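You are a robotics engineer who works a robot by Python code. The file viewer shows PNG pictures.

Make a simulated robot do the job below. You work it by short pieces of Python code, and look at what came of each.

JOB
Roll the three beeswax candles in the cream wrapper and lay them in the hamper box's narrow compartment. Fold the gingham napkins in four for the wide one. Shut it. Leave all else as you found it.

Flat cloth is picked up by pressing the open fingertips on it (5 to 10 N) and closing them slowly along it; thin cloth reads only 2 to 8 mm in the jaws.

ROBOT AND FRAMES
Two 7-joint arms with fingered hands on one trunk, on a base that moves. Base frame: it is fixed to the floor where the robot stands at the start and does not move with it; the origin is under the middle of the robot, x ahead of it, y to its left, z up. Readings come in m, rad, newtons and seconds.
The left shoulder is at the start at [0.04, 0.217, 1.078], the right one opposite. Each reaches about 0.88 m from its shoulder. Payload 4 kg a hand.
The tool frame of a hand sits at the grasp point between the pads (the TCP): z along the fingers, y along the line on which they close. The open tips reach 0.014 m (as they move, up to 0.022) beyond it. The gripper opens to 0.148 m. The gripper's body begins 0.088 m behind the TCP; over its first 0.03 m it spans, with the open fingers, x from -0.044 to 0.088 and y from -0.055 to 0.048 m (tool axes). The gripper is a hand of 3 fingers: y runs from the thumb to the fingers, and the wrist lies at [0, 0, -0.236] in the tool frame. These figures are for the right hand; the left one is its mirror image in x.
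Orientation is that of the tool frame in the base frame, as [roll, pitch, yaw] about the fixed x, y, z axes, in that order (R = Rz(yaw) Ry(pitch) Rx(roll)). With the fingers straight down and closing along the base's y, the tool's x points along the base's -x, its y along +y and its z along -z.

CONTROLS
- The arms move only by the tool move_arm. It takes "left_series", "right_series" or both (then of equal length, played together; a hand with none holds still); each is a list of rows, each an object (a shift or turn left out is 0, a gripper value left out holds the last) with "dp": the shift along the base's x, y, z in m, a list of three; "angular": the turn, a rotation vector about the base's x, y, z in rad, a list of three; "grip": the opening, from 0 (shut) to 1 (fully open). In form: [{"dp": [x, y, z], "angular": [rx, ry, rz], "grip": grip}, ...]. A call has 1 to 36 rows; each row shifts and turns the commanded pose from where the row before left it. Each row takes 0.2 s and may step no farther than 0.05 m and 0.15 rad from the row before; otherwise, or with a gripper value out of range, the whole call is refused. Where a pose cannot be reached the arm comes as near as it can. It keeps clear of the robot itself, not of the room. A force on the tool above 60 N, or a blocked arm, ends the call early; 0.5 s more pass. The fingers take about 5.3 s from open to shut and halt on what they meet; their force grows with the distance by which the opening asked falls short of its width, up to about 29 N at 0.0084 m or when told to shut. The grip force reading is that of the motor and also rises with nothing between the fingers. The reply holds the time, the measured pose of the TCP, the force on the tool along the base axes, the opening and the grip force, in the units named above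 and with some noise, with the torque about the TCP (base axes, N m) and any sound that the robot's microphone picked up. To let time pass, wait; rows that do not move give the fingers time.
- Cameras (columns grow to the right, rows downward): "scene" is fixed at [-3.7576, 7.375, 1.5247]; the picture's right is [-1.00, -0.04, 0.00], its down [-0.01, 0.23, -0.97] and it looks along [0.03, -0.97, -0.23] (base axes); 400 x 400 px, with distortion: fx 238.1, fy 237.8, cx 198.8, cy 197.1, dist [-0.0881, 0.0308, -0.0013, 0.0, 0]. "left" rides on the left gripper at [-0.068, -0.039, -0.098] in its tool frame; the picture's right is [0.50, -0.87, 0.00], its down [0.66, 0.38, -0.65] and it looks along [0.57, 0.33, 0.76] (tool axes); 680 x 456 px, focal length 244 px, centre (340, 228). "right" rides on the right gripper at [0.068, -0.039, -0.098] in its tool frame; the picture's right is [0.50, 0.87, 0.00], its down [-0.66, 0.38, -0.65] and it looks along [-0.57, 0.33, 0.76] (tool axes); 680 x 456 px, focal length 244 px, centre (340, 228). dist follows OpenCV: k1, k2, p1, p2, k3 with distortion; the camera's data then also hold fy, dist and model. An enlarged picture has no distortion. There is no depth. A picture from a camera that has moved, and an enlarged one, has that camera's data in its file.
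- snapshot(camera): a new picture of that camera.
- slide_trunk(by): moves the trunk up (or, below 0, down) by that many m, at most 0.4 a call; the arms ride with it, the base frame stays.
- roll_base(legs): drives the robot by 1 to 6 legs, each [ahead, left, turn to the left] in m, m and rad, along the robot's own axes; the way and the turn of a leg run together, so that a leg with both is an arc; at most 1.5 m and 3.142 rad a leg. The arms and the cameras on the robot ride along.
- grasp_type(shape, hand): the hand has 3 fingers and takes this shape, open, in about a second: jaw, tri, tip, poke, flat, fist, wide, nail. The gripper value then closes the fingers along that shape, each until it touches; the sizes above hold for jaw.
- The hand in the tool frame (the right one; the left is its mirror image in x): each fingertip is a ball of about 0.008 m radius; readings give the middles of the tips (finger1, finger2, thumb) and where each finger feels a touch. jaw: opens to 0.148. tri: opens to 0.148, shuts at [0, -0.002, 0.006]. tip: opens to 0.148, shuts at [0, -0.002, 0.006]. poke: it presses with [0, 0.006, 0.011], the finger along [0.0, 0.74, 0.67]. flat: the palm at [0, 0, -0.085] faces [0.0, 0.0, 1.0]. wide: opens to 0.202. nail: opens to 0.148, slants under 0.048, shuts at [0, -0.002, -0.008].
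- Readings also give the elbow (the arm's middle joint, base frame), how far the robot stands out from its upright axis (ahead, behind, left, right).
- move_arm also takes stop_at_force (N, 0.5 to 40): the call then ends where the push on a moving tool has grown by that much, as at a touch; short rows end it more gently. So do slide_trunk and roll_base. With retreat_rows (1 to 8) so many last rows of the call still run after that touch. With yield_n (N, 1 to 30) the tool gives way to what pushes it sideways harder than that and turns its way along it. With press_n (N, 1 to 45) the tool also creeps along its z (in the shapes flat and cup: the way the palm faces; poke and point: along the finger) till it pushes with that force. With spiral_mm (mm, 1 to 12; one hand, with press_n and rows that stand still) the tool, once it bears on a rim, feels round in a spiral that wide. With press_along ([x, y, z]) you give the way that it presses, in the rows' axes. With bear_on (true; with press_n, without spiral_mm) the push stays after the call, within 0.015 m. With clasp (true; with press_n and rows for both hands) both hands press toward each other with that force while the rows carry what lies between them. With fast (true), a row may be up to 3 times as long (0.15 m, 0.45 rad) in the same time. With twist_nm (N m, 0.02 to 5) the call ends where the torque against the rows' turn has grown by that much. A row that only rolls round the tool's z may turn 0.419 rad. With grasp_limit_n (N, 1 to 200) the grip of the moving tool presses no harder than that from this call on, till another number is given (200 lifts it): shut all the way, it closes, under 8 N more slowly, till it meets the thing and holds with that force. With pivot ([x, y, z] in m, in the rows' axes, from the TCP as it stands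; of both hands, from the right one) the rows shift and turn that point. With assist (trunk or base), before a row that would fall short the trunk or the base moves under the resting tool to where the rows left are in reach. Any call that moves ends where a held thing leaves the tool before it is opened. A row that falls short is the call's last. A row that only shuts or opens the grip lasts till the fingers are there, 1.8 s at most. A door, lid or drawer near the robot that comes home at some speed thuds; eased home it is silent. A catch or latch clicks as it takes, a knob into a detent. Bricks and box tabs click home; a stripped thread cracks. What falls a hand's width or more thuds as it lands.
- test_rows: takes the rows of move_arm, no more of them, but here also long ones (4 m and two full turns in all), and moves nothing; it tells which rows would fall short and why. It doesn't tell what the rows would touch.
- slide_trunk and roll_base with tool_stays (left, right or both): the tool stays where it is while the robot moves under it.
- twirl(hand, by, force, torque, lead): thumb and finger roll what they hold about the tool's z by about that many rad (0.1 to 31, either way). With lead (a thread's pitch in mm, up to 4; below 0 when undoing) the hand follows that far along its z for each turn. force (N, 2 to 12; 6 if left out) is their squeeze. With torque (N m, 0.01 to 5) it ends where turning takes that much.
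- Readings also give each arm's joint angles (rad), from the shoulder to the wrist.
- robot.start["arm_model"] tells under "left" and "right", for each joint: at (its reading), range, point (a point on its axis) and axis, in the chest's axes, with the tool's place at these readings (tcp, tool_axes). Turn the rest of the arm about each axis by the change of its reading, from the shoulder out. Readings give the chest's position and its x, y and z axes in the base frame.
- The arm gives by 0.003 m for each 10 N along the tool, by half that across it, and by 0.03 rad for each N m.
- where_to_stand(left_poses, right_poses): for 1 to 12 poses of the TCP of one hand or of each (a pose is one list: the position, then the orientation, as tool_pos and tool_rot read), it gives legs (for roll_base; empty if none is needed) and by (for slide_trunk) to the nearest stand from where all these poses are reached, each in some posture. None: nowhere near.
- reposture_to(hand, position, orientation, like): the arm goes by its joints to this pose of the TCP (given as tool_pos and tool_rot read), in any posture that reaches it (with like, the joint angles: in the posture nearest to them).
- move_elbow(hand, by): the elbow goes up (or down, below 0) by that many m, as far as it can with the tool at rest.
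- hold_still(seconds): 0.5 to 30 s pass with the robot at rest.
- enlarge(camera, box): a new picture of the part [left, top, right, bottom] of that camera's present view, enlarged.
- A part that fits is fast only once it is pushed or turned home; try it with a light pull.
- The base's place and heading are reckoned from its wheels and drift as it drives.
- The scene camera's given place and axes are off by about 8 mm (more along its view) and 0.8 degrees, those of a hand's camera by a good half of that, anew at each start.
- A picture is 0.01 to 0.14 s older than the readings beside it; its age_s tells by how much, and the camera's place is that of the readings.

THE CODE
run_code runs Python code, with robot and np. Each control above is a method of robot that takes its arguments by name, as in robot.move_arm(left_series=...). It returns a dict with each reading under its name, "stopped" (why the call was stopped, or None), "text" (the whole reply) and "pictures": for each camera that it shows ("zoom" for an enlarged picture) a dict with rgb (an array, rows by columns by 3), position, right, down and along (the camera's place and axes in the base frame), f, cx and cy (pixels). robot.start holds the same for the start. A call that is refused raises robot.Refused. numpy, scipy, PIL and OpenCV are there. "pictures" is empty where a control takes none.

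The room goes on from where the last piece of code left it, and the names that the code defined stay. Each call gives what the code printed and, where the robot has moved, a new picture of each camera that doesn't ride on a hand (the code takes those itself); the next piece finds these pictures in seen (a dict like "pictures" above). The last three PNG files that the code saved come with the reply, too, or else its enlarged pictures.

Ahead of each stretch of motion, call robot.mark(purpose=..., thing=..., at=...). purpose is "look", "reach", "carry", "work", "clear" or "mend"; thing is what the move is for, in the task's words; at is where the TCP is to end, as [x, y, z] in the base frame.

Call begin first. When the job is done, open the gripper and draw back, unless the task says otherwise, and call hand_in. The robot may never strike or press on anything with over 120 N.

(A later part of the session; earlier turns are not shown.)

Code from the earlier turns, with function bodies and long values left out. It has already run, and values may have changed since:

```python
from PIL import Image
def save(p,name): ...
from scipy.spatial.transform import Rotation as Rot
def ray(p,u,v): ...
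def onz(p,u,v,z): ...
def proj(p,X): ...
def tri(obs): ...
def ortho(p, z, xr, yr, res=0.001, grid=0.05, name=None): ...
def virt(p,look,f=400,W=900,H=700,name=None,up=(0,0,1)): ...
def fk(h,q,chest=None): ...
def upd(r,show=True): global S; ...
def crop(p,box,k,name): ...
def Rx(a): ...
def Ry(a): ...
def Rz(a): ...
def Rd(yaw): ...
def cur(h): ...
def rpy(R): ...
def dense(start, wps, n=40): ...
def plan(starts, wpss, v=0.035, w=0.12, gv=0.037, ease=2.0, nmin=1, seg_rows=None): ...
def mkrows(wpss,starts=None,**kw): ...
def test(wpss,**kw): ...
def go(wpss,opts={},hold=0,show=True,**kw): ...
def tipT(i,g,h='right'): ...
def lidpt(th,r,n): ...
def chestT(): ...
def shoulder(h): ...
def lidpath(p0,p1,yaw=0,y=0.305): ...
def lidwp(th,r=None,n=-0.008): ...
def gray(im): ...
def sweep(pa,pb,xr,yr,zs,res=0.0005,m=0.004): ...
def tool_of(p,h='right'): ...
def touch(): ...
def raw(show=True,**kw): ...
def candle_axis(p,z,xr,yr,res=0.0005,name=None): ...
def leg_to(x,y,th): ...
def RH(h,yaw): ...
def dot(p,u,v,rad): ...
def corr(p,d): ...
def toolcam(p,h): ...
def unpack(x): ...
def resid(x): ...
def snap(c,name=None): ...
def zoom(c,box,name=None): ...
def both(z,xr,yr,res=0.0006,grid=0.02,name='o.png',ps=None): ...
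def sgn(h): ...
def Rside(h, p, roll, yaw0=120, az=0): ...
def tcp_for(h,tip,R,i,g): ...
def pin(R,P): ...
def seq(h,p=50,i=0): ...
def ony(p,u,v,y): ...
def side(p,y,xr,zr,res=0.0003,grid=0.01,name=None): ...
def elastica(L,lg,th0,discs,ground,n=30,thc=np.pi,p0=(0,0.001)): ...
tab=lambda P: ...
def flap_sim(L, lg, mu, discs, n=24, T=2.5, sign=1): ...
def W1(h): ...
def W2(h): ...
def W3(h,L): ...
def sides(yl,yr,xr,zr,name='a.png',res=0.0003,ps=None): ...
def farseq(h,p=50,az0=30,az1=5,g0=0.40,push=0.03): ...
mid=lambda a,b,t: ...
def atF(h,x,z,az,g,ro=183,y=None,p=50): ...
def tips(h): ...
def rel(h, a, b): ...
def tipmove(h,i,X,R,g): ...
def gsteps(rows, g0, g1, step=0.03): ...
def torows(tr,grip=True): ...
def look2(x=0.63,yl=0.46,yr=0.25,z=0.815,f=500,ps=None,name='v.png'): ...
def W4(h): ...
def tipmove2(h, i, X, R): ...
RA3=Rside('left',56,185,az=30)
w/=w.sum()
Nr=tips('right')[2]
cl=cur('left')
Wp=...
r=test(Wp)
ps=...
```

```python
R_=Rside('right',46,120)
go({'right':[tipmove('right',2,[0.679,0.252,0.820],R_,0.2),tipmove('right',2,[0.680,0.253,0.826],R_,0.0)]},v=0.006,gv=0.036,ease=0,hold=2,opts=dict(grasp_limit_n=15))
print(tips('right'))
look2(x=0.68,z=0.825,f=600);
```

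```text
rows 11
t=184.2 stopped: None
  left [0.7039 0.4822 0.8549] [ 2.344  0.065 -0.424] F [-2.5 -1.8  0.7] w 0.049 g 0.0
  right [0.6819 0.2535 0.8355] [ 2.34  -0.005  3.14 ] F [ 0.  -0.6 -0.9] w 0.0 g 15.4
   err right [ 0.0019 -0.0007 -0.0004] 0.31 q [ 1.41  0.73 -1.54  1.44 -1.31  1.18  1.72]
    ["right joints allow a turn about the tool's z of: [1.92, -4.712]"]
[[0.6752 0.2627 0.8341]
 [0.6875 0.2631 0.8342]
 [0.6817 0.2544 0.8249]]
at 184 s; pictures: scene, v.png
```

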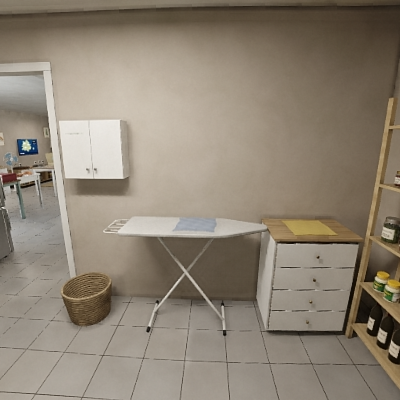

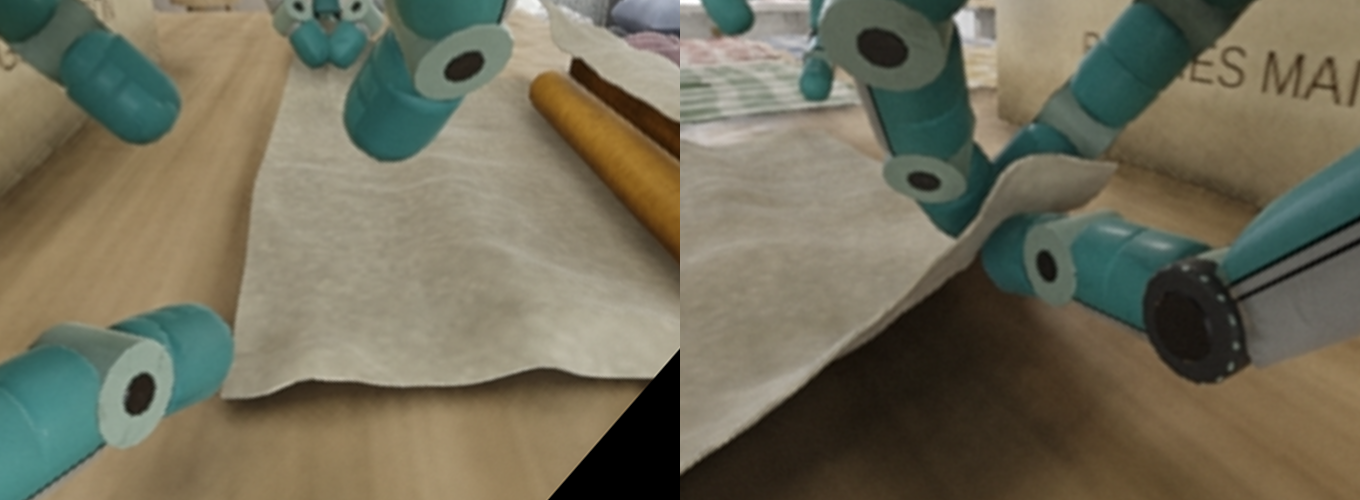

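```python
def W5(h,L,y,p=48): 
    out=[]
    for x,z,ro in L:
        R=Rside(h,p,ro);out.append((pin(R,[x,y,z]),R))
    return out
robot.mark(purpose='work',thing='cream wrapper',at=[0.61,0.25,0.91])
go({'right':W5('right',[(0.668,0.862,100),(0.64,0.89,75),(0.615,0.905,58)],0.254)},v=0.014,w=0.12)
ps=both(0.8025,[0.53,0.77],[0.18,0.54],res=0.00055);look2(x=0.65,yl=0.40,yr=0.34,z=0.83,f=400,ps=ps);
```

```text
rows 12
t=187.0 stopped: None
  left [0.7039 0.4821 0.8548] [ 2.344  0.065 -0.424] F [-2.6 -1.8  0.9] w 0.049 g 0.1
  right [0.6149 0.2495 0.9089] [ 2.665  0.719 -2.241] F [ 0.5 -0.5 -1. ] w 0.0 g 14.6
   err right [-0.0001 -0.     -0.0001] 0.27 q [ 1.44  0.9  -1.41  1.79 -1.38  1.19  0.89]
    ["right joints allow a turn about the tool's z of: [2.793, -3.84]"]
at 187 s; pictures: scene, o.png, v.png
```

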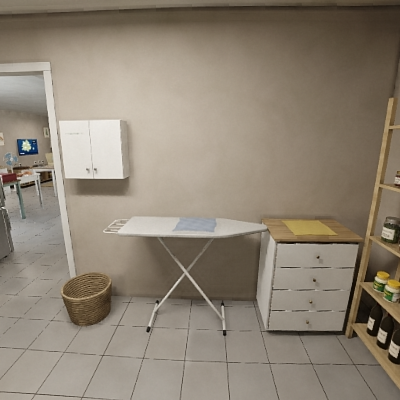

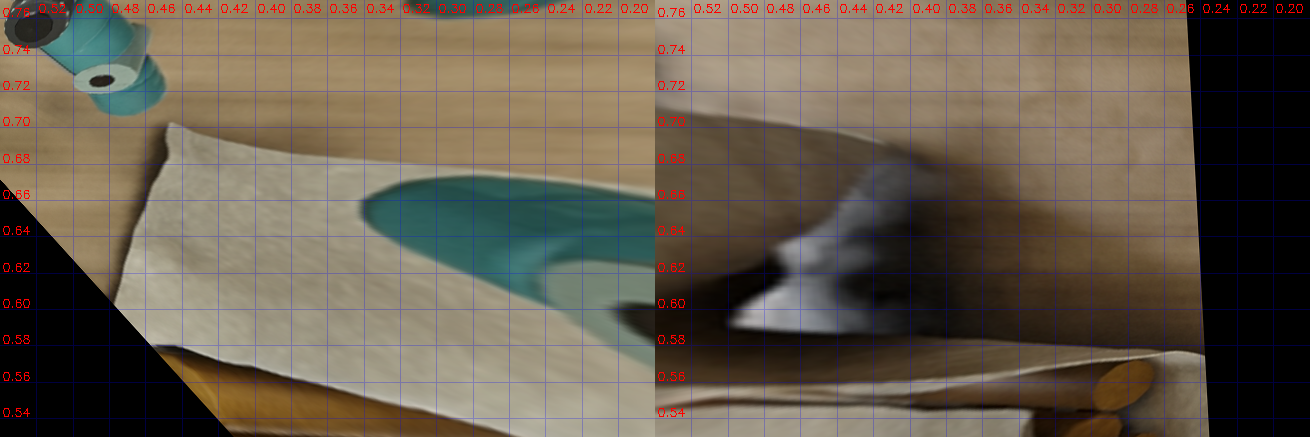

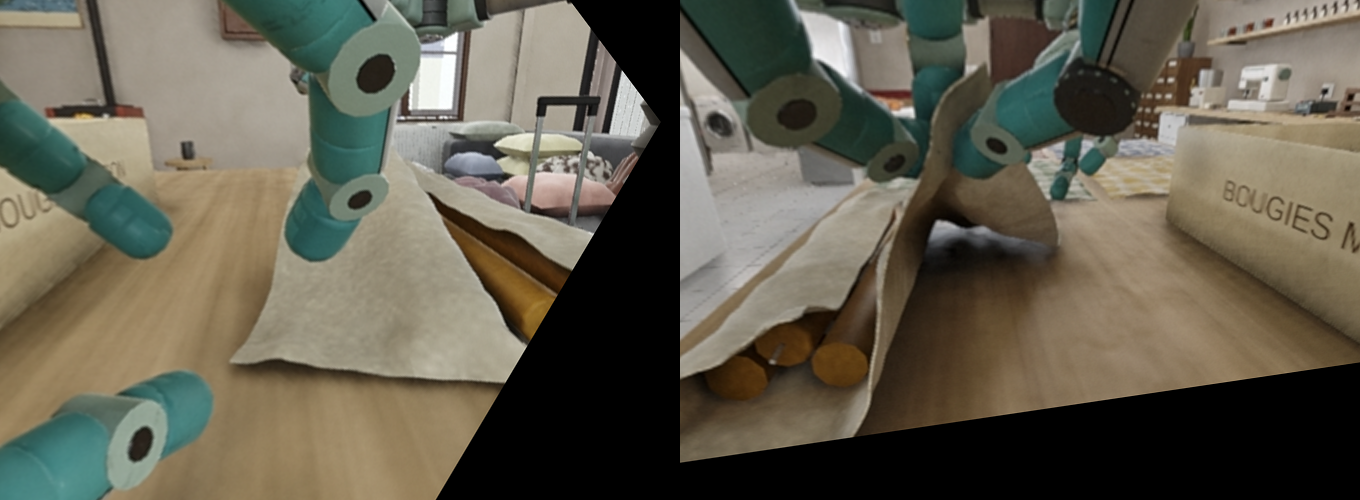

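```python
go({'right':W5('right',[(0.585,0.912,38),(0.555,0.912,18)],0.254)},v=0.012,w=0.12)
ps=both(0.8025,[0.48,0.77],[0.18,0.54],res=0.00055);look2(x=0.61,yl=0.40,yr=0.34,z=0.84,f=400,ps=ps);
print(ps['left']['position'],ps['right']['position'])
```

```text
rows 8
t=189.0 stopped: None
  left [0.7037 0.482  0.8549] [ 2.344  0.065 -0.424] F [-2.6 -2.1  0.7] w 0.049 g 0.0
  right [0.5552 0.2497 0.9158] [-2.92   0.817 -1.265] F [ 0.2 -0.5 -0.6] w 0.0 g 14.9
   err right [ 0.0002  0.0002 -0.0002] 0.3 q [ 1.41  1.   -1.36  2.03 -1.44  1.15  0.36]
    ["right joints allow a turn about the tool's z of: [2.618, -3.316]"]
[0.6832 0.5871 0.8966] [0.609  0.1362 0.9408]
at 189 s; pictures: scene, o.png, v.png
```

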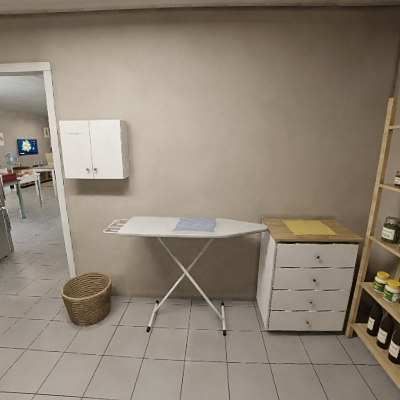

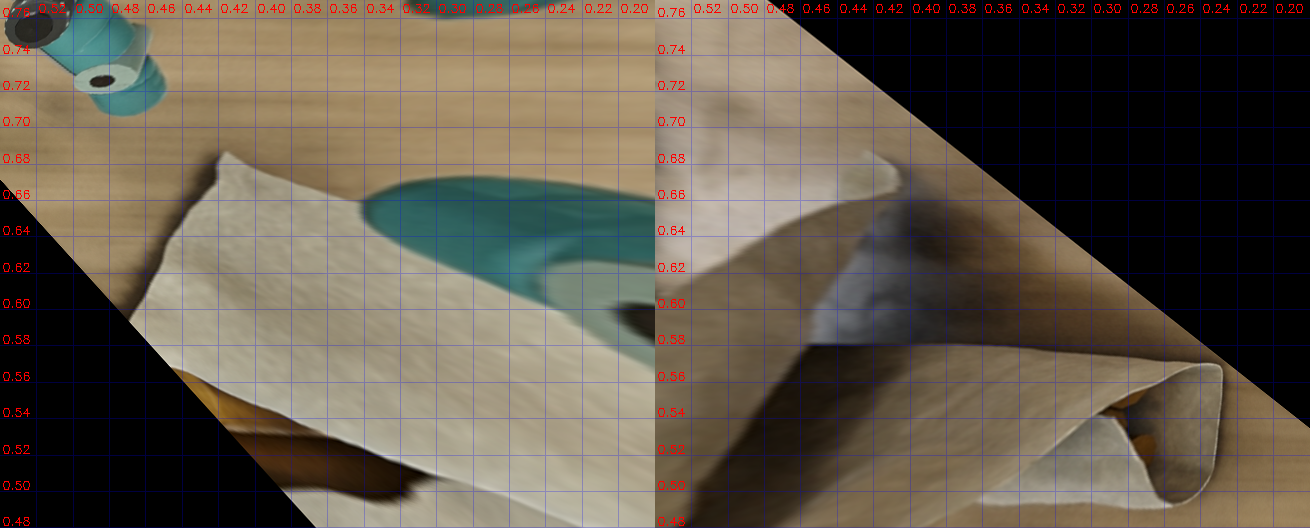

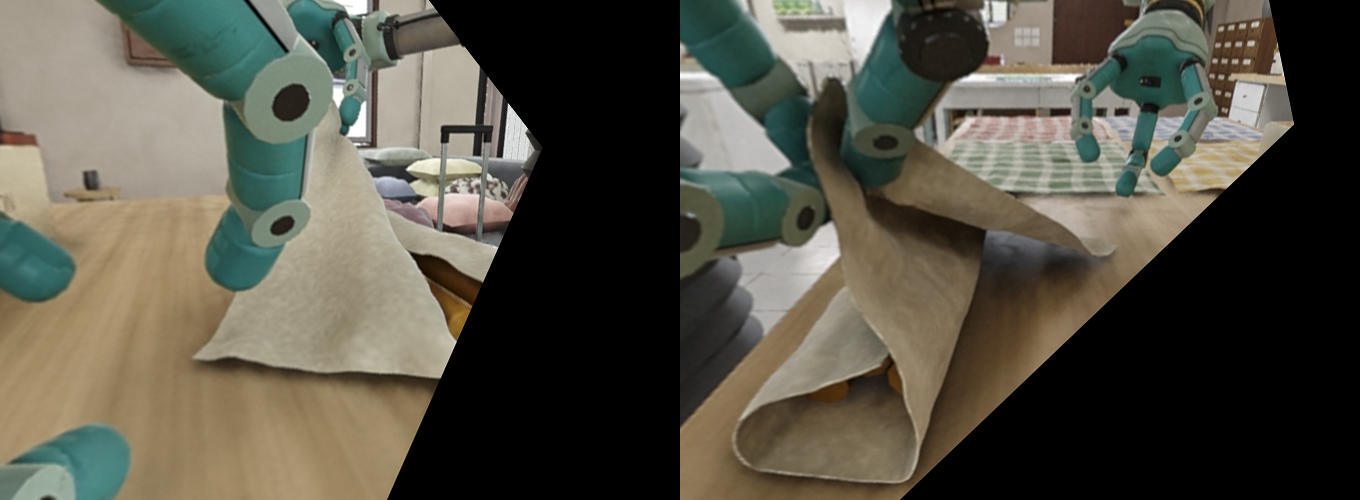

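```python
va=virt(ps['left'],[0.61,0.40,0.84],f=400,W=680,H=500);vb=virt(ps['right'],[0.61,0.34,0.84],f=400,W=680,H=500)
def curve_tri(pa,ptsa,pb,ptsb,dr=(0.05,0.5)):
    B=np.array(ptsb,float);out=[]
    for u,v in ptsa:
        o,d=ray(pa,u,v);ts=np.linspace(*dr,900);X=o+np.outer(ts,d);uv=proj(pb,X)[0]
        best=np.full(len(ts),1e9)
        for a,b in zip(B[:-1],B[1:]):
            t=np.clip((uv-a)@(b-a)/((b-a)@(b-a)),0,1);best=np.minimum(best,np.linalg.norm(uv-(a+t[:,None]*(b-a)),axis=1))
        k=best.argmin();out.append(np.r_[X[k],best[k]])
    return np.array(out)
print(tri([(va,192,358),(vb,1114-680,254)]))
print(curve_tri(va,[(215,360),(240,361),(270,366),(300,370),(330,372),(370,375),(410,377)],vb,[(305,230),(330,234),(360,243),(395,252),(420,257),(434,254)]))
uv=proj(ps['right'],[[0.64,0.44,0.815]])[0][0];print(uv)
z=zoom('right',[uv[0]-70,max(0,uv[1]-50),uv[0]+70,max(0,uv[1]-50)+100]);vz=virt(z,[0.64,0.44,0.815],f=1500,W=700,H=450,name='a.png')
uv=proj(ps['left'],[[0.64,0.44,0.815]])[0][0];print(uv)
z=zoom('left',[uv[0]-150,max(0,uv[1]-120),uv[0]+150,max(0,uv[1]-120)+240]);vzl=virt(z,[0.64,0.44,0.815],f=700,W=700,H=450,name='b.png')
```

```text
(array([0.6852, 0.4136, 0.8003]), [array([4. , 0.4]), array([ 2.3, -0.4])])
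[[0.6772 0.4141 0.7981 0.0562]
 [0.6665 0.4172 0.7969 0.1739]
 [0.6542 0.4253 0.7962 0.0704]
 [0.6422 0.4329 0.7959 0.1527]
 [0.6304 0.44   0.7964 0.2089]
 [0.6153 0.4493 0.7969 0.0611]
 [0.6004 0.4579 0.7976 0.0866]]
[254.7125  88.766 ]
[298.538 116.049]
at 189 s; pictures: a.png, b.png
```

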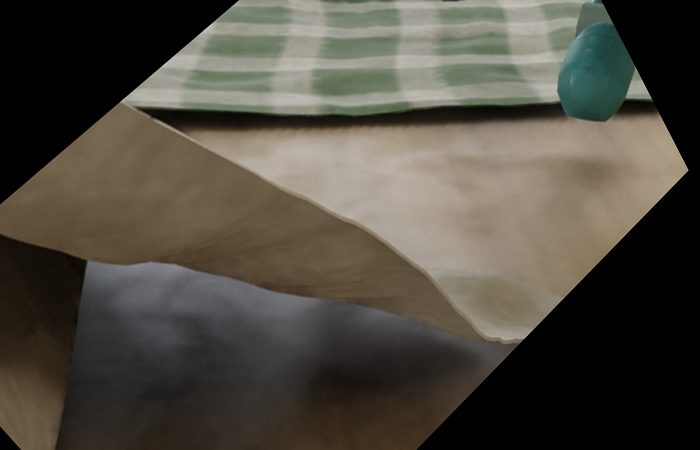

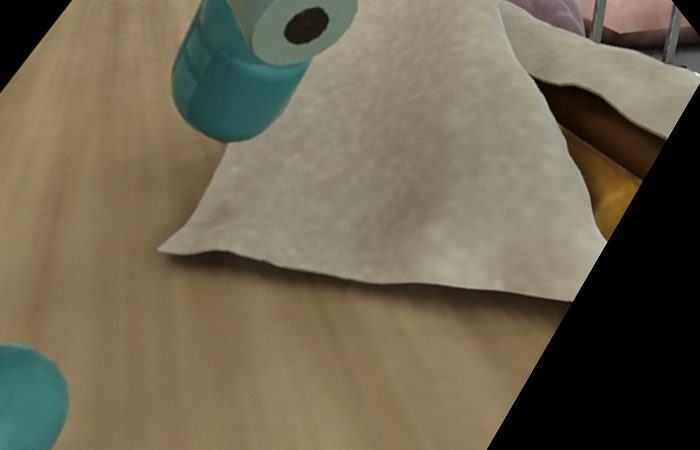

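```python
robot.mark(purpose='work',thing='cream wrapper',at=[0.497,0.245,0.845])
cl=cur('left')
Wp={'right':W5('right',[(0.528,0.899,-5),(0.507,0.874,-30),(0.498,0.846,-55)],0.25),
    'left':[(cl[0]+[-0.005,-0.005,0.035],Rside('left',36,110,az=20),0.3),([0.67,0.45,0.925],Rside('left',18,95,yaw0=100,az=10),0.2),([0.63,0.42,0.94],RH('left',150),0.1)]}
r=test(Wp)
print([np.degrees(np.linalg.norm(Rot.from_matrix(a[1]@b[1].T).as_rotvec())) for a,b in zip([cl]+Wp['left'],Wp['left'])])
for w in [cl]+Wp['left']: print(w[1]@np.array([-0.068,-0.039,-0.098]),w[1][:,2])
```

```text
rows 29 every row is in reach
left fingertips at the last pose, as now bent (base frame): [[0.646, 0.449, 0.934], [0.597, 0.42, 0.934], [0.646, 0.392, 0.934]]
right fingertips at the last pose, as now bent (base frame): [[0.504, 0.248, 0.84], [0.494, 0.247, 0.84], [0.499, 0.256, 0.85]]
[np.float64(14.387888944808688), np.float64(23.182421750161947), np.float64(135.5837641832595)]
[-0.0194  0.1156  0.0449] [-0.3358 -0.6336 -0.697 ]
[-0.023   0.1129  0.0498] [-0.201  -0.5523 -0.809 ]
[-0.0507  0.0829  0.0794] [-0.0537 -0.3043 -0.9511]
[0.0784 0.0002 0.098 ] [ 0.  0. -1.]
at 189 s; pictures: scene
```

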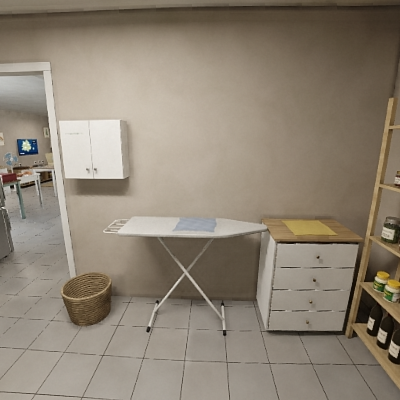

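```python
Wp['left']=[(cl[0]+[-0.005,-0.002,0.03],Rside('left',36,120,az=26),0.3),([0.675,0.465,0.92],Rside('left',18,110,az=18),0.2),([0.64,0.45,0.935],RH('left',30),0.1)]
r=test(Wp)
if 'every row is in reach' in r['text']:
    go(Wp,v=0.013,w=0.11)
    ps=both(0.8025,[0.44,0.77],[0.18,0.54],res=0.00055);look2(x=0.57,yl=0.37,yr=0.34,z=0.83,f=450,ps=ps);
```

```text
rows 13 every row is in reach
left fingertips at the last pose, as now bent (base frame): [[0.607, 0.45, 0.929], [0.657, 0.422, 0.929], [0.656, 0.479, 0.929]]
right fingertips at the last pose, as now bent (base frame): [[0.504, 0.248, 0.841], [0.494, 0.247, 0.84], [0.499, 0.256, 0.85]]
rows 14
t=192.8 stopped: None
  left [0.6395 0.4493 0.9351] [-3.14   0.003 -0.524] F [ 0.2 -0.5  0.1] w 0.0143 g 0.1
  right [0.4978 0.2448 0.8503] [-2.306  0.065 -0.059] F [ 0.7 -0.3  0.4] w 0.0 g 15.1
   err right [-0.0002 -0.0007  0.0003] 0.03 q [ 1.23  1.1  -1.4   2.22 -1.57  0.97 -0.82]
   err left [-0.0005 -0.0007  0.0001] 0.2 q [ 1.83  0.39 -1.68  1.57 -1.95  1.91  1.6 ]
    ["left joints allow a turn about the tool's z of: [4.538, -1.92]", "right joints allow a turn about the tool's z of: [3.84, -2.094]"]
at 193 s; pictures: scene, o.png, v.png
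```

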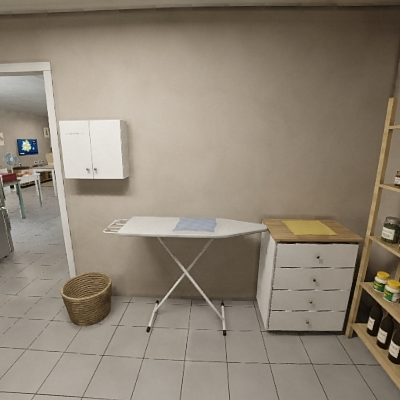

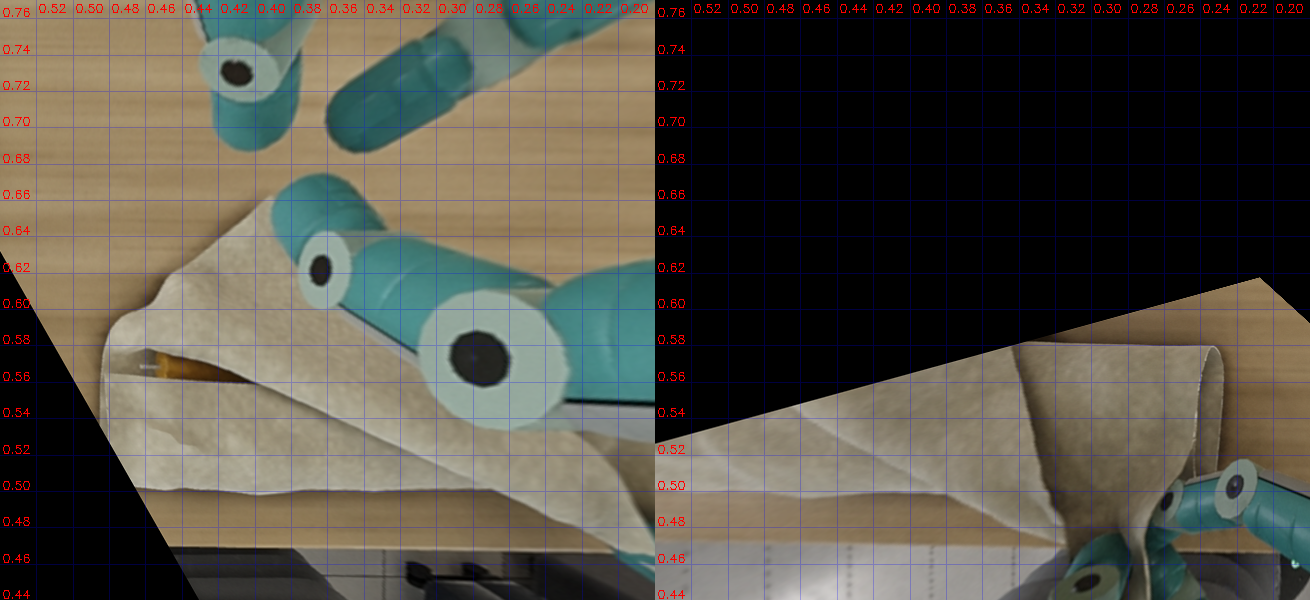

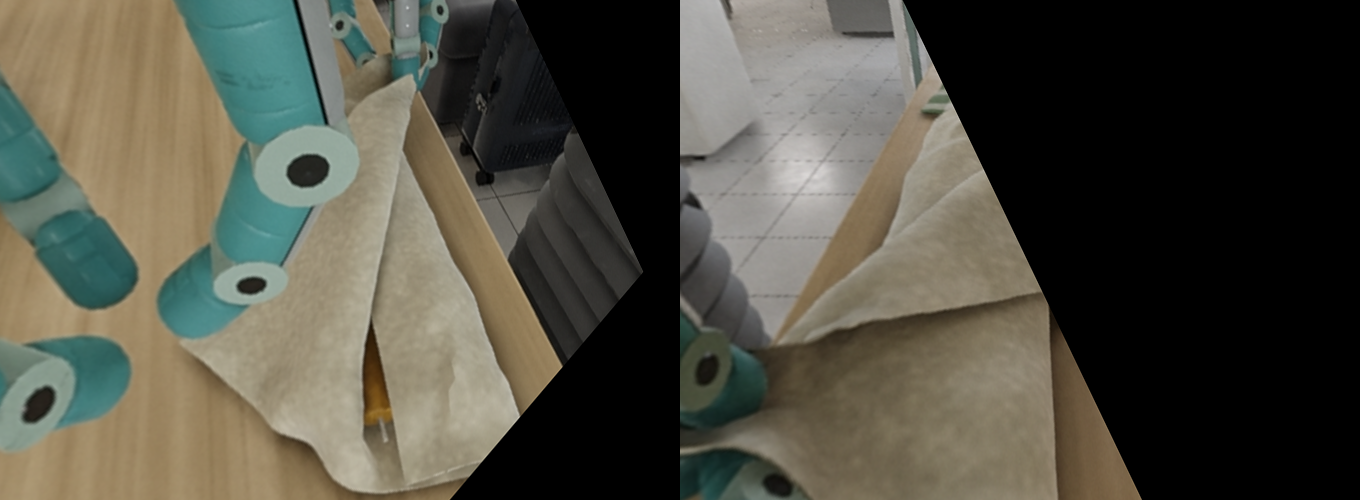

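```python
def tilt(R,az,deg):
    # lean the wrist toward azimuth az
    a=np.radians(az);return Rot.from_rotvec(np.radians(deg)*np.array([-np.sin(a),np.cos(a),0])).as_matrix()@R
PA=snap('left')
Rt=tilt(RH('left',30),300,20);print(Rt[:,2],[Rt@tipT(i,0.36,'left') for i in range(3)])
robot.mark(purpose='reach',thing='cream wrapper',at=[0.615,0.36,0.83])
Wp={'left':[tipmove('left',1,[0.635,0.315,0.865],Rt,0.36)]}
r=test({'left':Wp['left']+[tipmove('left',1,[0.625,0.33,0.81],Rt,0.36),tipmove('left',1,[0.605,0.365,0.81],Rt,0.36)]})
if 'every row is in reach' in r['text']:
    go(Wp,v=0.025)
    PB=snap('left','l.png')
    Image.fromarray(np.hstack([ortho(PA,0.8025,[0.46,0.72],[0.22,0.52],0.00045,0.02),ortho(PB,0.8025,[0.46,0.72],[0.22,0.52],0.00045,0.02)])).save('o.png')
    print(PA['position'],PB['position'],tips('left'))
```

```text
[-0.171   0.2962 -0.9397] [array([-0.0351,  0.0009,  0.0003]), array([ 0.0152, -0.0264, -0.0175]), array([0.0168, 0.0309, 0.0003])]
rows 12 every row is in reach
left fingertips at the last pose, as now bent (base frame): [[0.574, 0.394, 0.824], [0.596, 0.382, 0.817], [0.596, 0.407, 0.824]]
rows 10
t=195.4 stopped: None
  left [0.6199 0.3426 0.8823] [-2.965  0.297 -0.496] F [2.  1.7 0.5] w 0.0536 g 0.0
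  right [0.4979 0.245  0.8504] [-2.306  0.063 -0.059] F [ 0.5 -0.3  0.3] w 0.0 g 14.9
   err left [ 0.0001  0.0012 -0.0002] 0.29 q [ 1.8  -0.11 -1.89  1.1  -1.91  2.13  1.45]
    ["left joints allow a turn about the tool's z of: [4.363, -1.92]"]
[0.6009 0.5106 1.0246] [0.5982 0.3744 0.9908] [[0.5853 0.344  0.8828]
 [0.6355 0.3159 0.865 ]
 [0.6372 0.3736 0.883 ]]
at 195 s; pictures: scene, l.png, o.png
```

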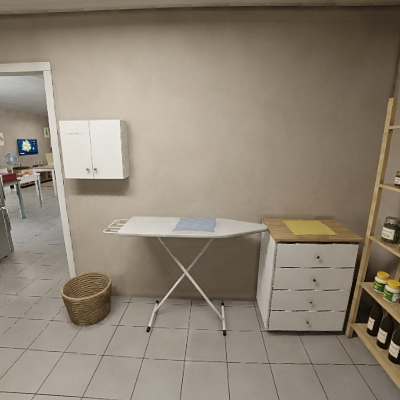

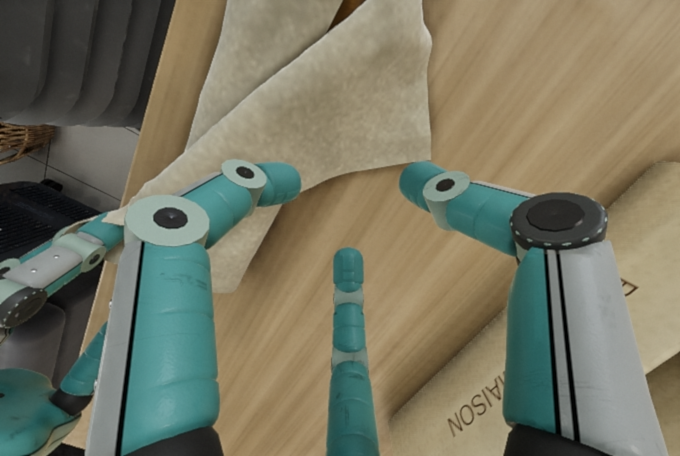

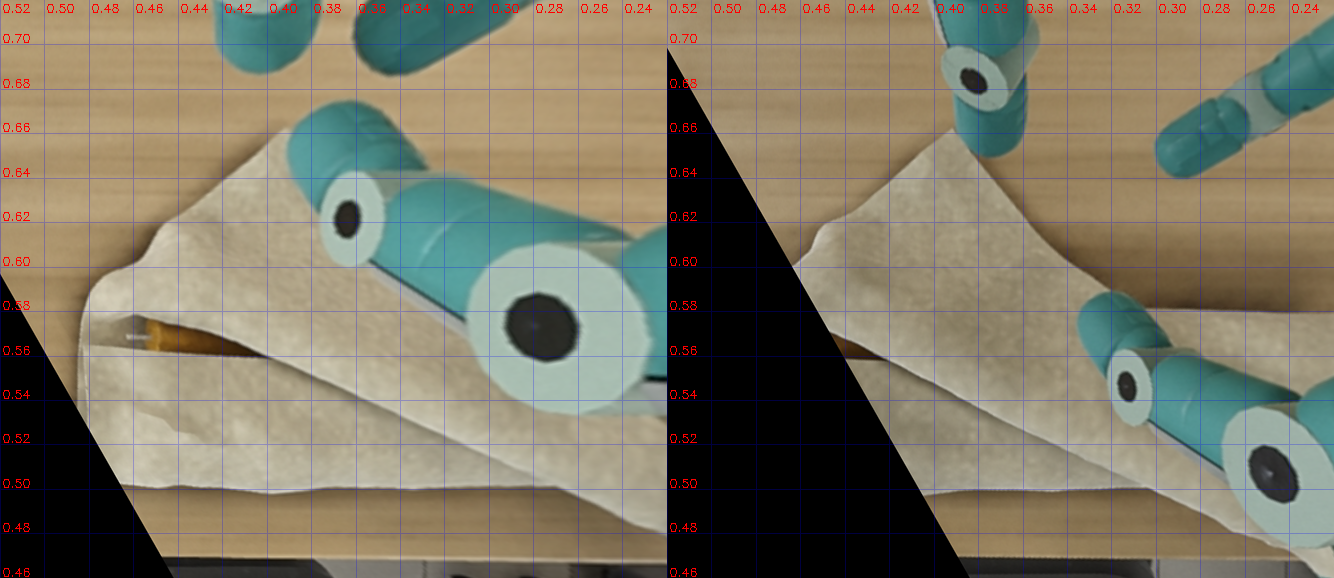

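```python
Rt=tilt(RH('left',25),310,36);g=0.52
Wl=[tipmove('left',1,[0.613,0.305,0.835],Rt,g),tipmove('left',1,[0.603,0.318,0.812],Rt,g),tipmove('left',1,[0.602,0.360,0.8115],Rt,g),tipmove('left',1,[0.622,0.383,0.813],Rt,g)]
for w in Wl: print([w[0]+w[1]@tipT(i,g,'left') for i in range(3)])
r=test({'left':Wl})
if 'every row is in reach' in r['text']:
    go({'left':Wl[:2]},v=0.012,opts=dict(stop_at_force=5));touch()
    print(tips('left'))
    PB=snap('left','l.png');virt(PB,[0.60,0.35,0.81],f=600,W=700,H=600,name='v.png',up=(1,0,0));
```

```text
[array([0.549 , 0.3283, 0.8779]), array([0.613, 0.305, 0.835]), array([0.6141, 0.3756, 0.8738])]
[array([0.539 , 0.3413, 0.8549]), array([0.603, 0.318, 0.812]), array([0.6041, 0.3886, 0.8508])]
[array([0.538 , 0.3833, 0.8544]), array([0.602 , 0.36  , 0.8115]), array([0.6031, 0.4306, 0.8503])]
[array([0.558 , 0.4063, 0.8559]), array([0.622, 0.383, 0.813]), array([0.6231, 0.4536, 0.8518])]
rows 10 every row is in reach
left fingertips at the last pose, as now bent (base frame): [[0.569, 0.408, 0.852], [0.617, 0.391, 0.82], [0.617, 0.444, 0.849]]
rows 9
t=199.3 stopped: None
  left [0.5837 0.3466 0.8444] [-2.841  0.562 -0.346] F [2.8 2.  1.1] w 0.0766 g 0.0
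  right [0.4979 0.2446 0.8504] [-2.306  0.065 -0.059] F [ 0.6 -0.2  0.5] w 0.0 g 14.5
   err left [-0.0006  0.      0.0003] 0.19 q [ 1.72 -0.28 -2.12  0.85 -1.87  2.37  1.25]
    ["left joints allow a turn about the tool's z of: [4.189, -2.094]"]
[]
[[0.5387 0.3418 0.8552]
 [0.6027 0.318  0.8126]
 [0.6042 0.3876 0.8509]]
at 199 s; pictures: scene, l.png, v.png
```

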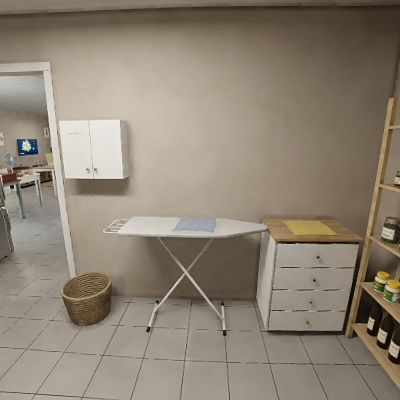

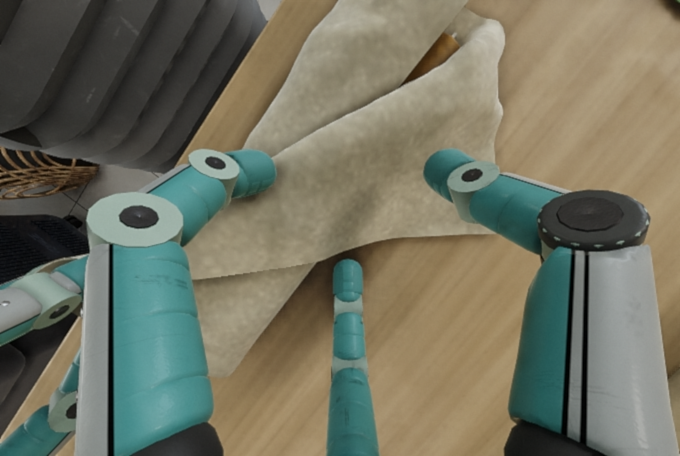

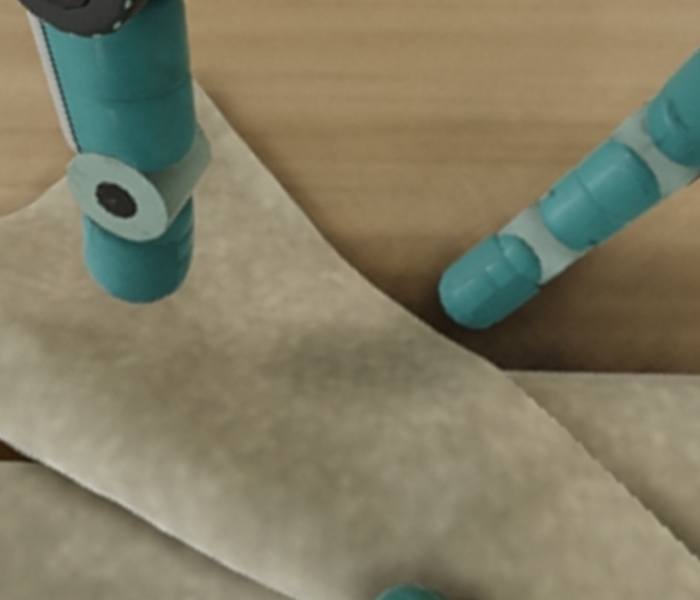

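```python
go({'left':[tipmove2('left',1,[0.597,0.328,0.8105],Rt),tipmove2('left',1,[0.597,0.356,0.8108],Rt)]},v=0.008,ease=1,opts=dict(stop_at_force=5));touch()
print(tips('left'))
PB=snap('left');virt(PB,[0.60,0.37,0.81],f=600,W=700,H=600,name='v.png',up=(1,0,0));
```

```text
rows 6
t=201.4 stopped: None
  left [0.5779 0.385  0.8426] [-2.841  0.56  -0.347] F [3.1 1.9 1.1] w 0.0768 g 0.1
  right [0.4979 0.2449 0.8504] [-2.306  0.065 -0.059] F [ 0.5 -0.4  0.2] w 0.0 g 14.9
   err left [-0.0002  0.0002  0.    ] 0.18 q [ 1.73 -0.14 -2.06  1.07 -1.87  2.3   1.38]
    ["left joints allow a turn about the tool's z of: [4.363, -1.745]"]
[]
[[0.5329 0.3802 0.8533]
 [0.5969 0.3563 0.8108]
 [0.5985 0.426  0.8491]]
at 201 s; pictures: scene, v.png
```

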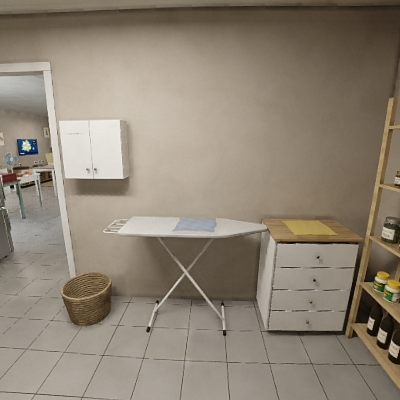

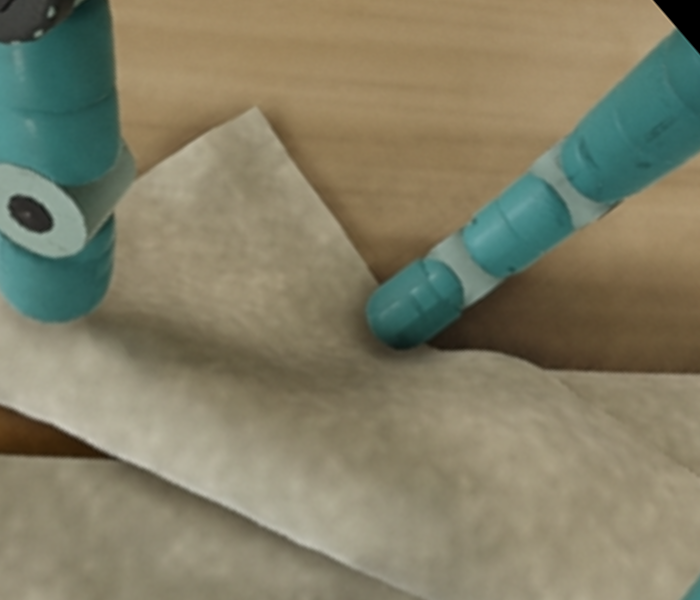

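```python
robot.mark(purpose='mend',thing='cream wrapper',at=[0.58,0.25,0.915])
Rt2=tilt(RH('left',25),305,30)
Wp={'left':[tipmove2('left',1,[0.615,0.35,0.825],Rt),tipmove2('left',1,[0.66,0.36,0.85],Rt2),tipmove2('left',1,[0.69,0.37,0.85],Rt2),tipmove2('left',1,[0.695,0.375,0.845],Rt2)],
    'right':W5('right',[(0.499,0.852,-50),(0.509,0.878,-25),(0.535,0.903,5),(0.58,0.914,35)],0.25)}
r=test(Wp)
if 'every row is in reach' in r['text']:
    go(Wp,v=0.018,w=0.13)
    ps={'left':snap('left'),'right':snap('right')}
    a=virt(ps['left'],[0.63,0.38,0.81],f=500,W=680,H=560,up=(1,0,0));b=virt(ps['right'],[0.63,0.38,0.84],f=600,W=680,H=560)
    Image.fromarray(np.hstack([a['rgb'],b['rgb']])).save('v.png')
```

```text
rows 16 every row is in reach
left fingertips at the last pose, as now bent (base frame): [[0.628, 0.401, 0.879], [0.695, 0.375, 0.844], [0.693, 0.447, 0.879]]
right fingertips at the last pose, as now bent (base frame): [[0.576, 0.248, 0.908], [0.574, 0.255, 0.915], [0.587, 0.251, 0.912]]
rows 15
t=205.4 stopped: None
  left [0.6738 0.406  0.8727] [-2.861  0.45  -0.372] F [3.2 1.9 1. ] w 0.0768 g 0.0
  right [0.5798 0.2454 0.9177] [ 3.054  0.833 -1.689] F [-0.8 -1.  -1.2] w 0.0 g 15.3
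   err left [ 0.0003  0.0003 -0.0004] 0.13 q [ 1.72 -0.25 -2.19  0.54 -1.99  2.41  0.89]
   err right [-0.0002 -0.0001 -0.0003] 0.46 q [ 1.43  0.96 -1.37  1.94 -1.42  1.18  0.58]
    ["left joints allow a turn about the tool's z of: [3.84, -2.269]", "right joints allow a turn about the tool's z of: [2.443, -3.491]"]
at 205 s; pictures: scene, v.png
```

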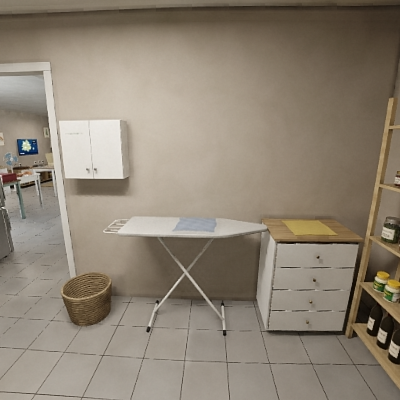

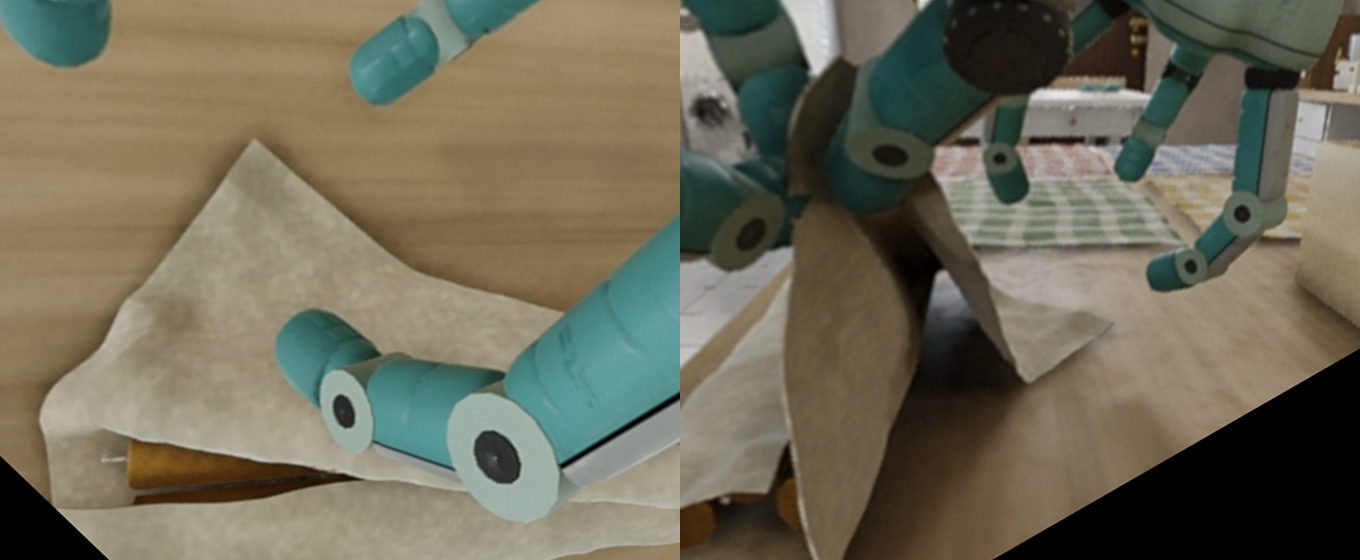

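```python
Rt2=tilt(RH('left',25),305,32)
Wp={'left':[tipmove2('left',1,[0.665,0.325,0.825],Rt2)],'right':W5('right',[(0.55,0.908,22)],0.231)}
r=test(Wp)
if 'every row is in reach' in r['text']:
    go(Wp,v=0.012,w=0.13)
    print(tips('left'))
    ps={'left':snap('left'),'right':snap('right')}
    va=virt(ps['left'],[0.63,0.36,0.81],f=500,W=680,H=560,up=(1,0,0));vb=virt(ps['right'],[0.63,0.36,0.83],f=700,W=680,H=560)
    Image.fromarray(np.hstack([va['rgb'],vb['rgb']])).save('v.png')
```

```text
rows 4 every row is in reach
left fingertips at the last pose, as now bent (base frame): [[0.598, 0.35, 0.862], [0.665, 0.324, 0.825], [0.664, 0.395, 0.861]]
right fingertips at the last pose, as now bent (base frame): [[0.547, 0.229, 0.902], [0.545, 0.235, 0.911], [0.557, 0.234, 0.907]]
rows 8
t=207.4 stopped: None
  left [0.6443 0.3544 0.8541] [-2.838  0.475 -0.363] F [2.8 2.2 0.6] w 0.0768 g 0.1
  right [0.5501 0.2263 0.9122] [-2.99   0.829 -1.365] F [ 0.4 -0.4 -0.9] w 0.0 g 14.9
   err left [ 0.0003 -0.0004 -0.0003] 0.13 q [ 1.67 -0.37 -2.21  0.47 -1.99  2.46  0.92]
   err right [ 0.0001 -0.0002  0.0002] 0.13 q [ 1.39  1.06 -1.35  2.03 -1.42  1.17  0.37]
    ["left joints allow a turn about the tool's z of: [3.84, -2.443]", "right joints allow a turn about the tool's z of: [2.618, -3.316]"]
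[[0.5985 0.3507 0.8613]
 [0.6653 0.3245 0.8247]
 [0.665  0.3952 0.8612]]
at 207 s; pictures: scene, v.png
```

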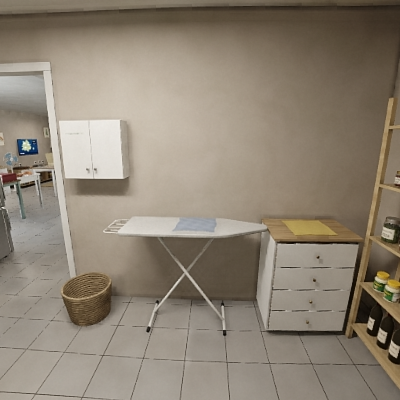

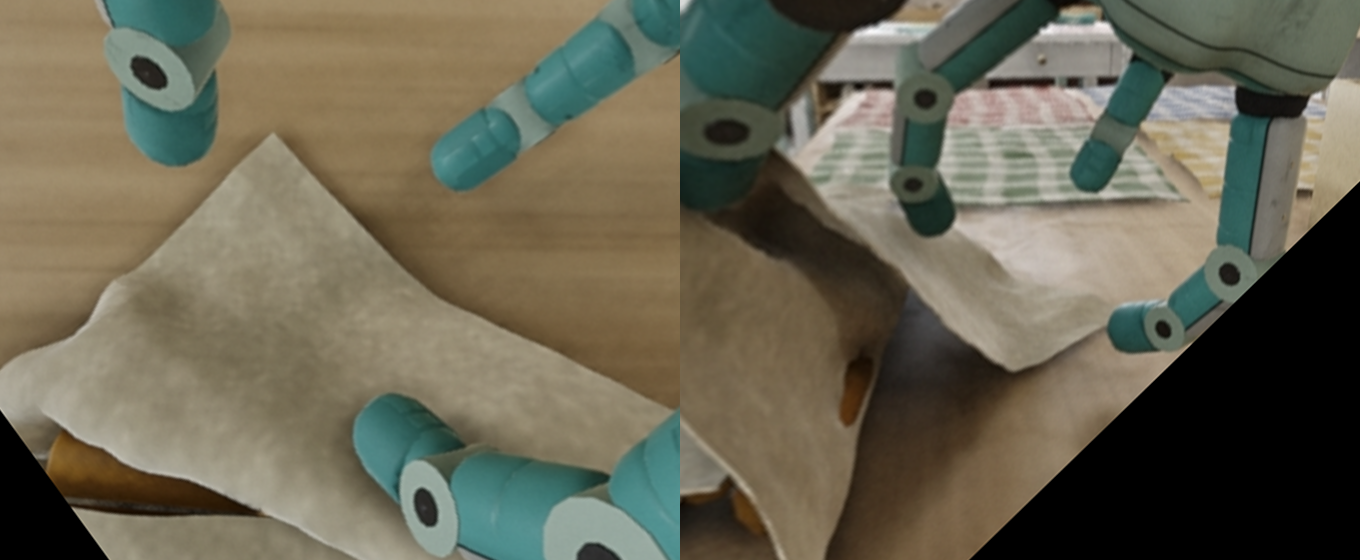

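```python
print(curve_tri(va,[(440,298),(480,318),(520,338),(560,357),(600,378),(640,397)],vb,[(335,371),(300,348),(260,312),(215,270),(160,218),(100,152)],dr=(0.08,0.25)))
go({'right':W5('right',[(0.556,0.903,24)],0.240)},v=0.005,ease=1)
ps={'left':snap('left'),'right':snap('right')}
va=virt(ps['left'],[0.62,0.34,0.81],f=450,W=680,H=560,up=(1,0,0));vb=virt(ps['right'],[0.61,0.33,0.83],f=650,W=680,H=560)
Image.fromarray(np.hstack([va['rgb'],vb['rgb']])).save('v.png')
```

```text
[[0.6241 0.3277 0.8084 0.0588]
 [0.6186 0.3177 0.8179 0.0272]
 [0.6136 0.3086 0.8263 0.1056]
 [0.6094 0.3006 0.8341 0.0866]
 [0.6053 0.2938 0.8419 0.2304]
 [0.602  0.2875 0.8485 0.283 ]]
rows 4
t=208.7 stopped: None
  left [0.6443 0.3542 0.854 ] [-2.838  0.475 -0.363] F [2.6 2.3 0.8] w 0.0768 g 0.0
  right [0.5562 0.2358 0.907 ] [-3.018  0.826 -1.412] F [-0.5 -0.8 -0.9] w 0.0 g 14.8
   err right [ 0.0002  0.0003 -0.    ] 0.48 q [ 1.39  1.03 -1.36  2.03 -1.44  1.15  0.43]
    ["right joints allow a turn about the tool's z of: [2.618, -3.316]"]
at 209 s; pictures: scene, v.png
```

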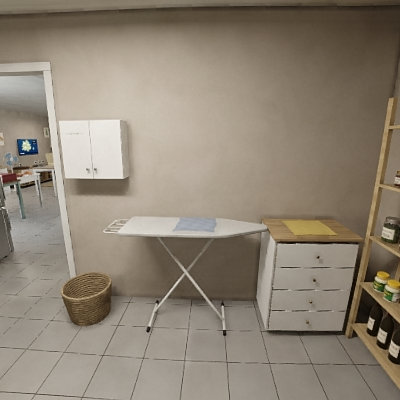

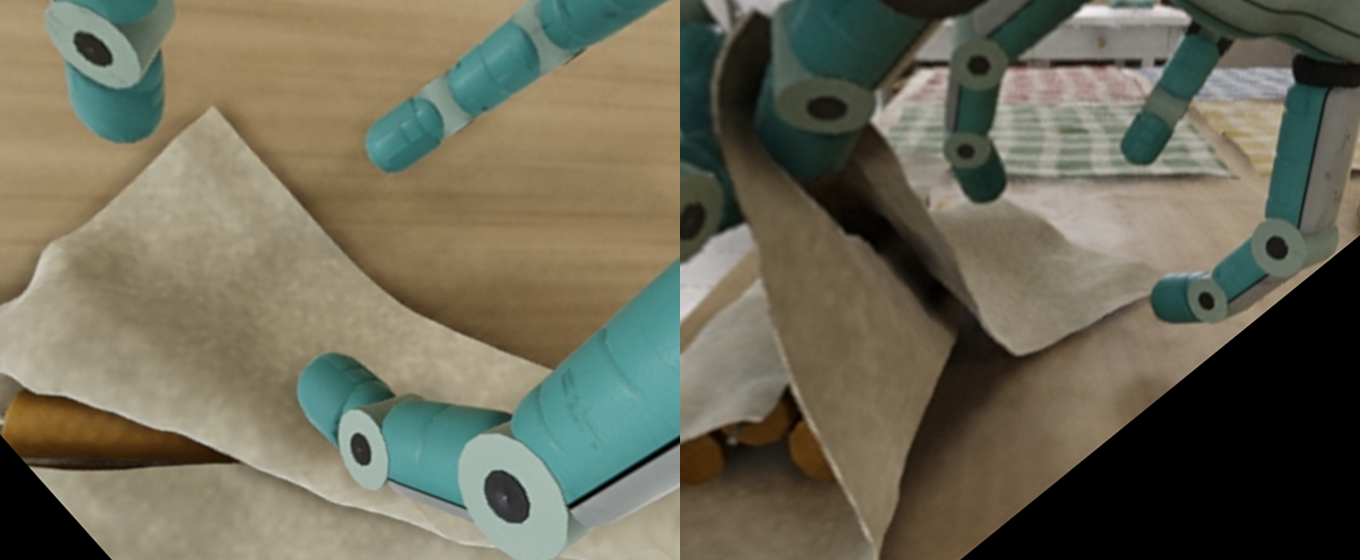

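```python
uv=proj(ps['right'],[[0.62,0.44,0.815]])[0][0];print(uv)
z=zoom('right',[uv[0]-65,max(0,uv[1]-45),uv[0]+65,max(0,uv[1]-45)+90]);vz=virt(z,[0.62,0.44,0.815],f=1600,W=700,H=450,name='a.png')
ortho(ps['left'],0.8025,[0.52,0.72],[0.28,0.52],0.0003,0.02,name='o.png')
print(ps['left']['position'],ps['right']['position'])
print(curve_tri(va,[(150,160),(120,190),(90,220),(50,245),(40,262),(25,288)],vb,[(250,212),(290,203),(325,201),(355,222),(390,244),(430,258),(470,268)],dr=(0.08,0.25)))
```

```text
[268.8641 122.3181]
[0.6333 0.3647 0.9683] [0.603  0.1186 0.9295]
[[0.6613 0.4045 0.8044 0.1152]
 [0.6511 0.4145 0.8041 0.0833]
 [0.6409 0.4243 0.8046 0.0181]
 [0.6325 0.4367 0.8055 0.0553]
 [0.627  0.4386 0.8086 0.028 ]
 [0.619  0.4412 0.8132 0.0226]]
at 209 s; pictures: a.png, o.png
```

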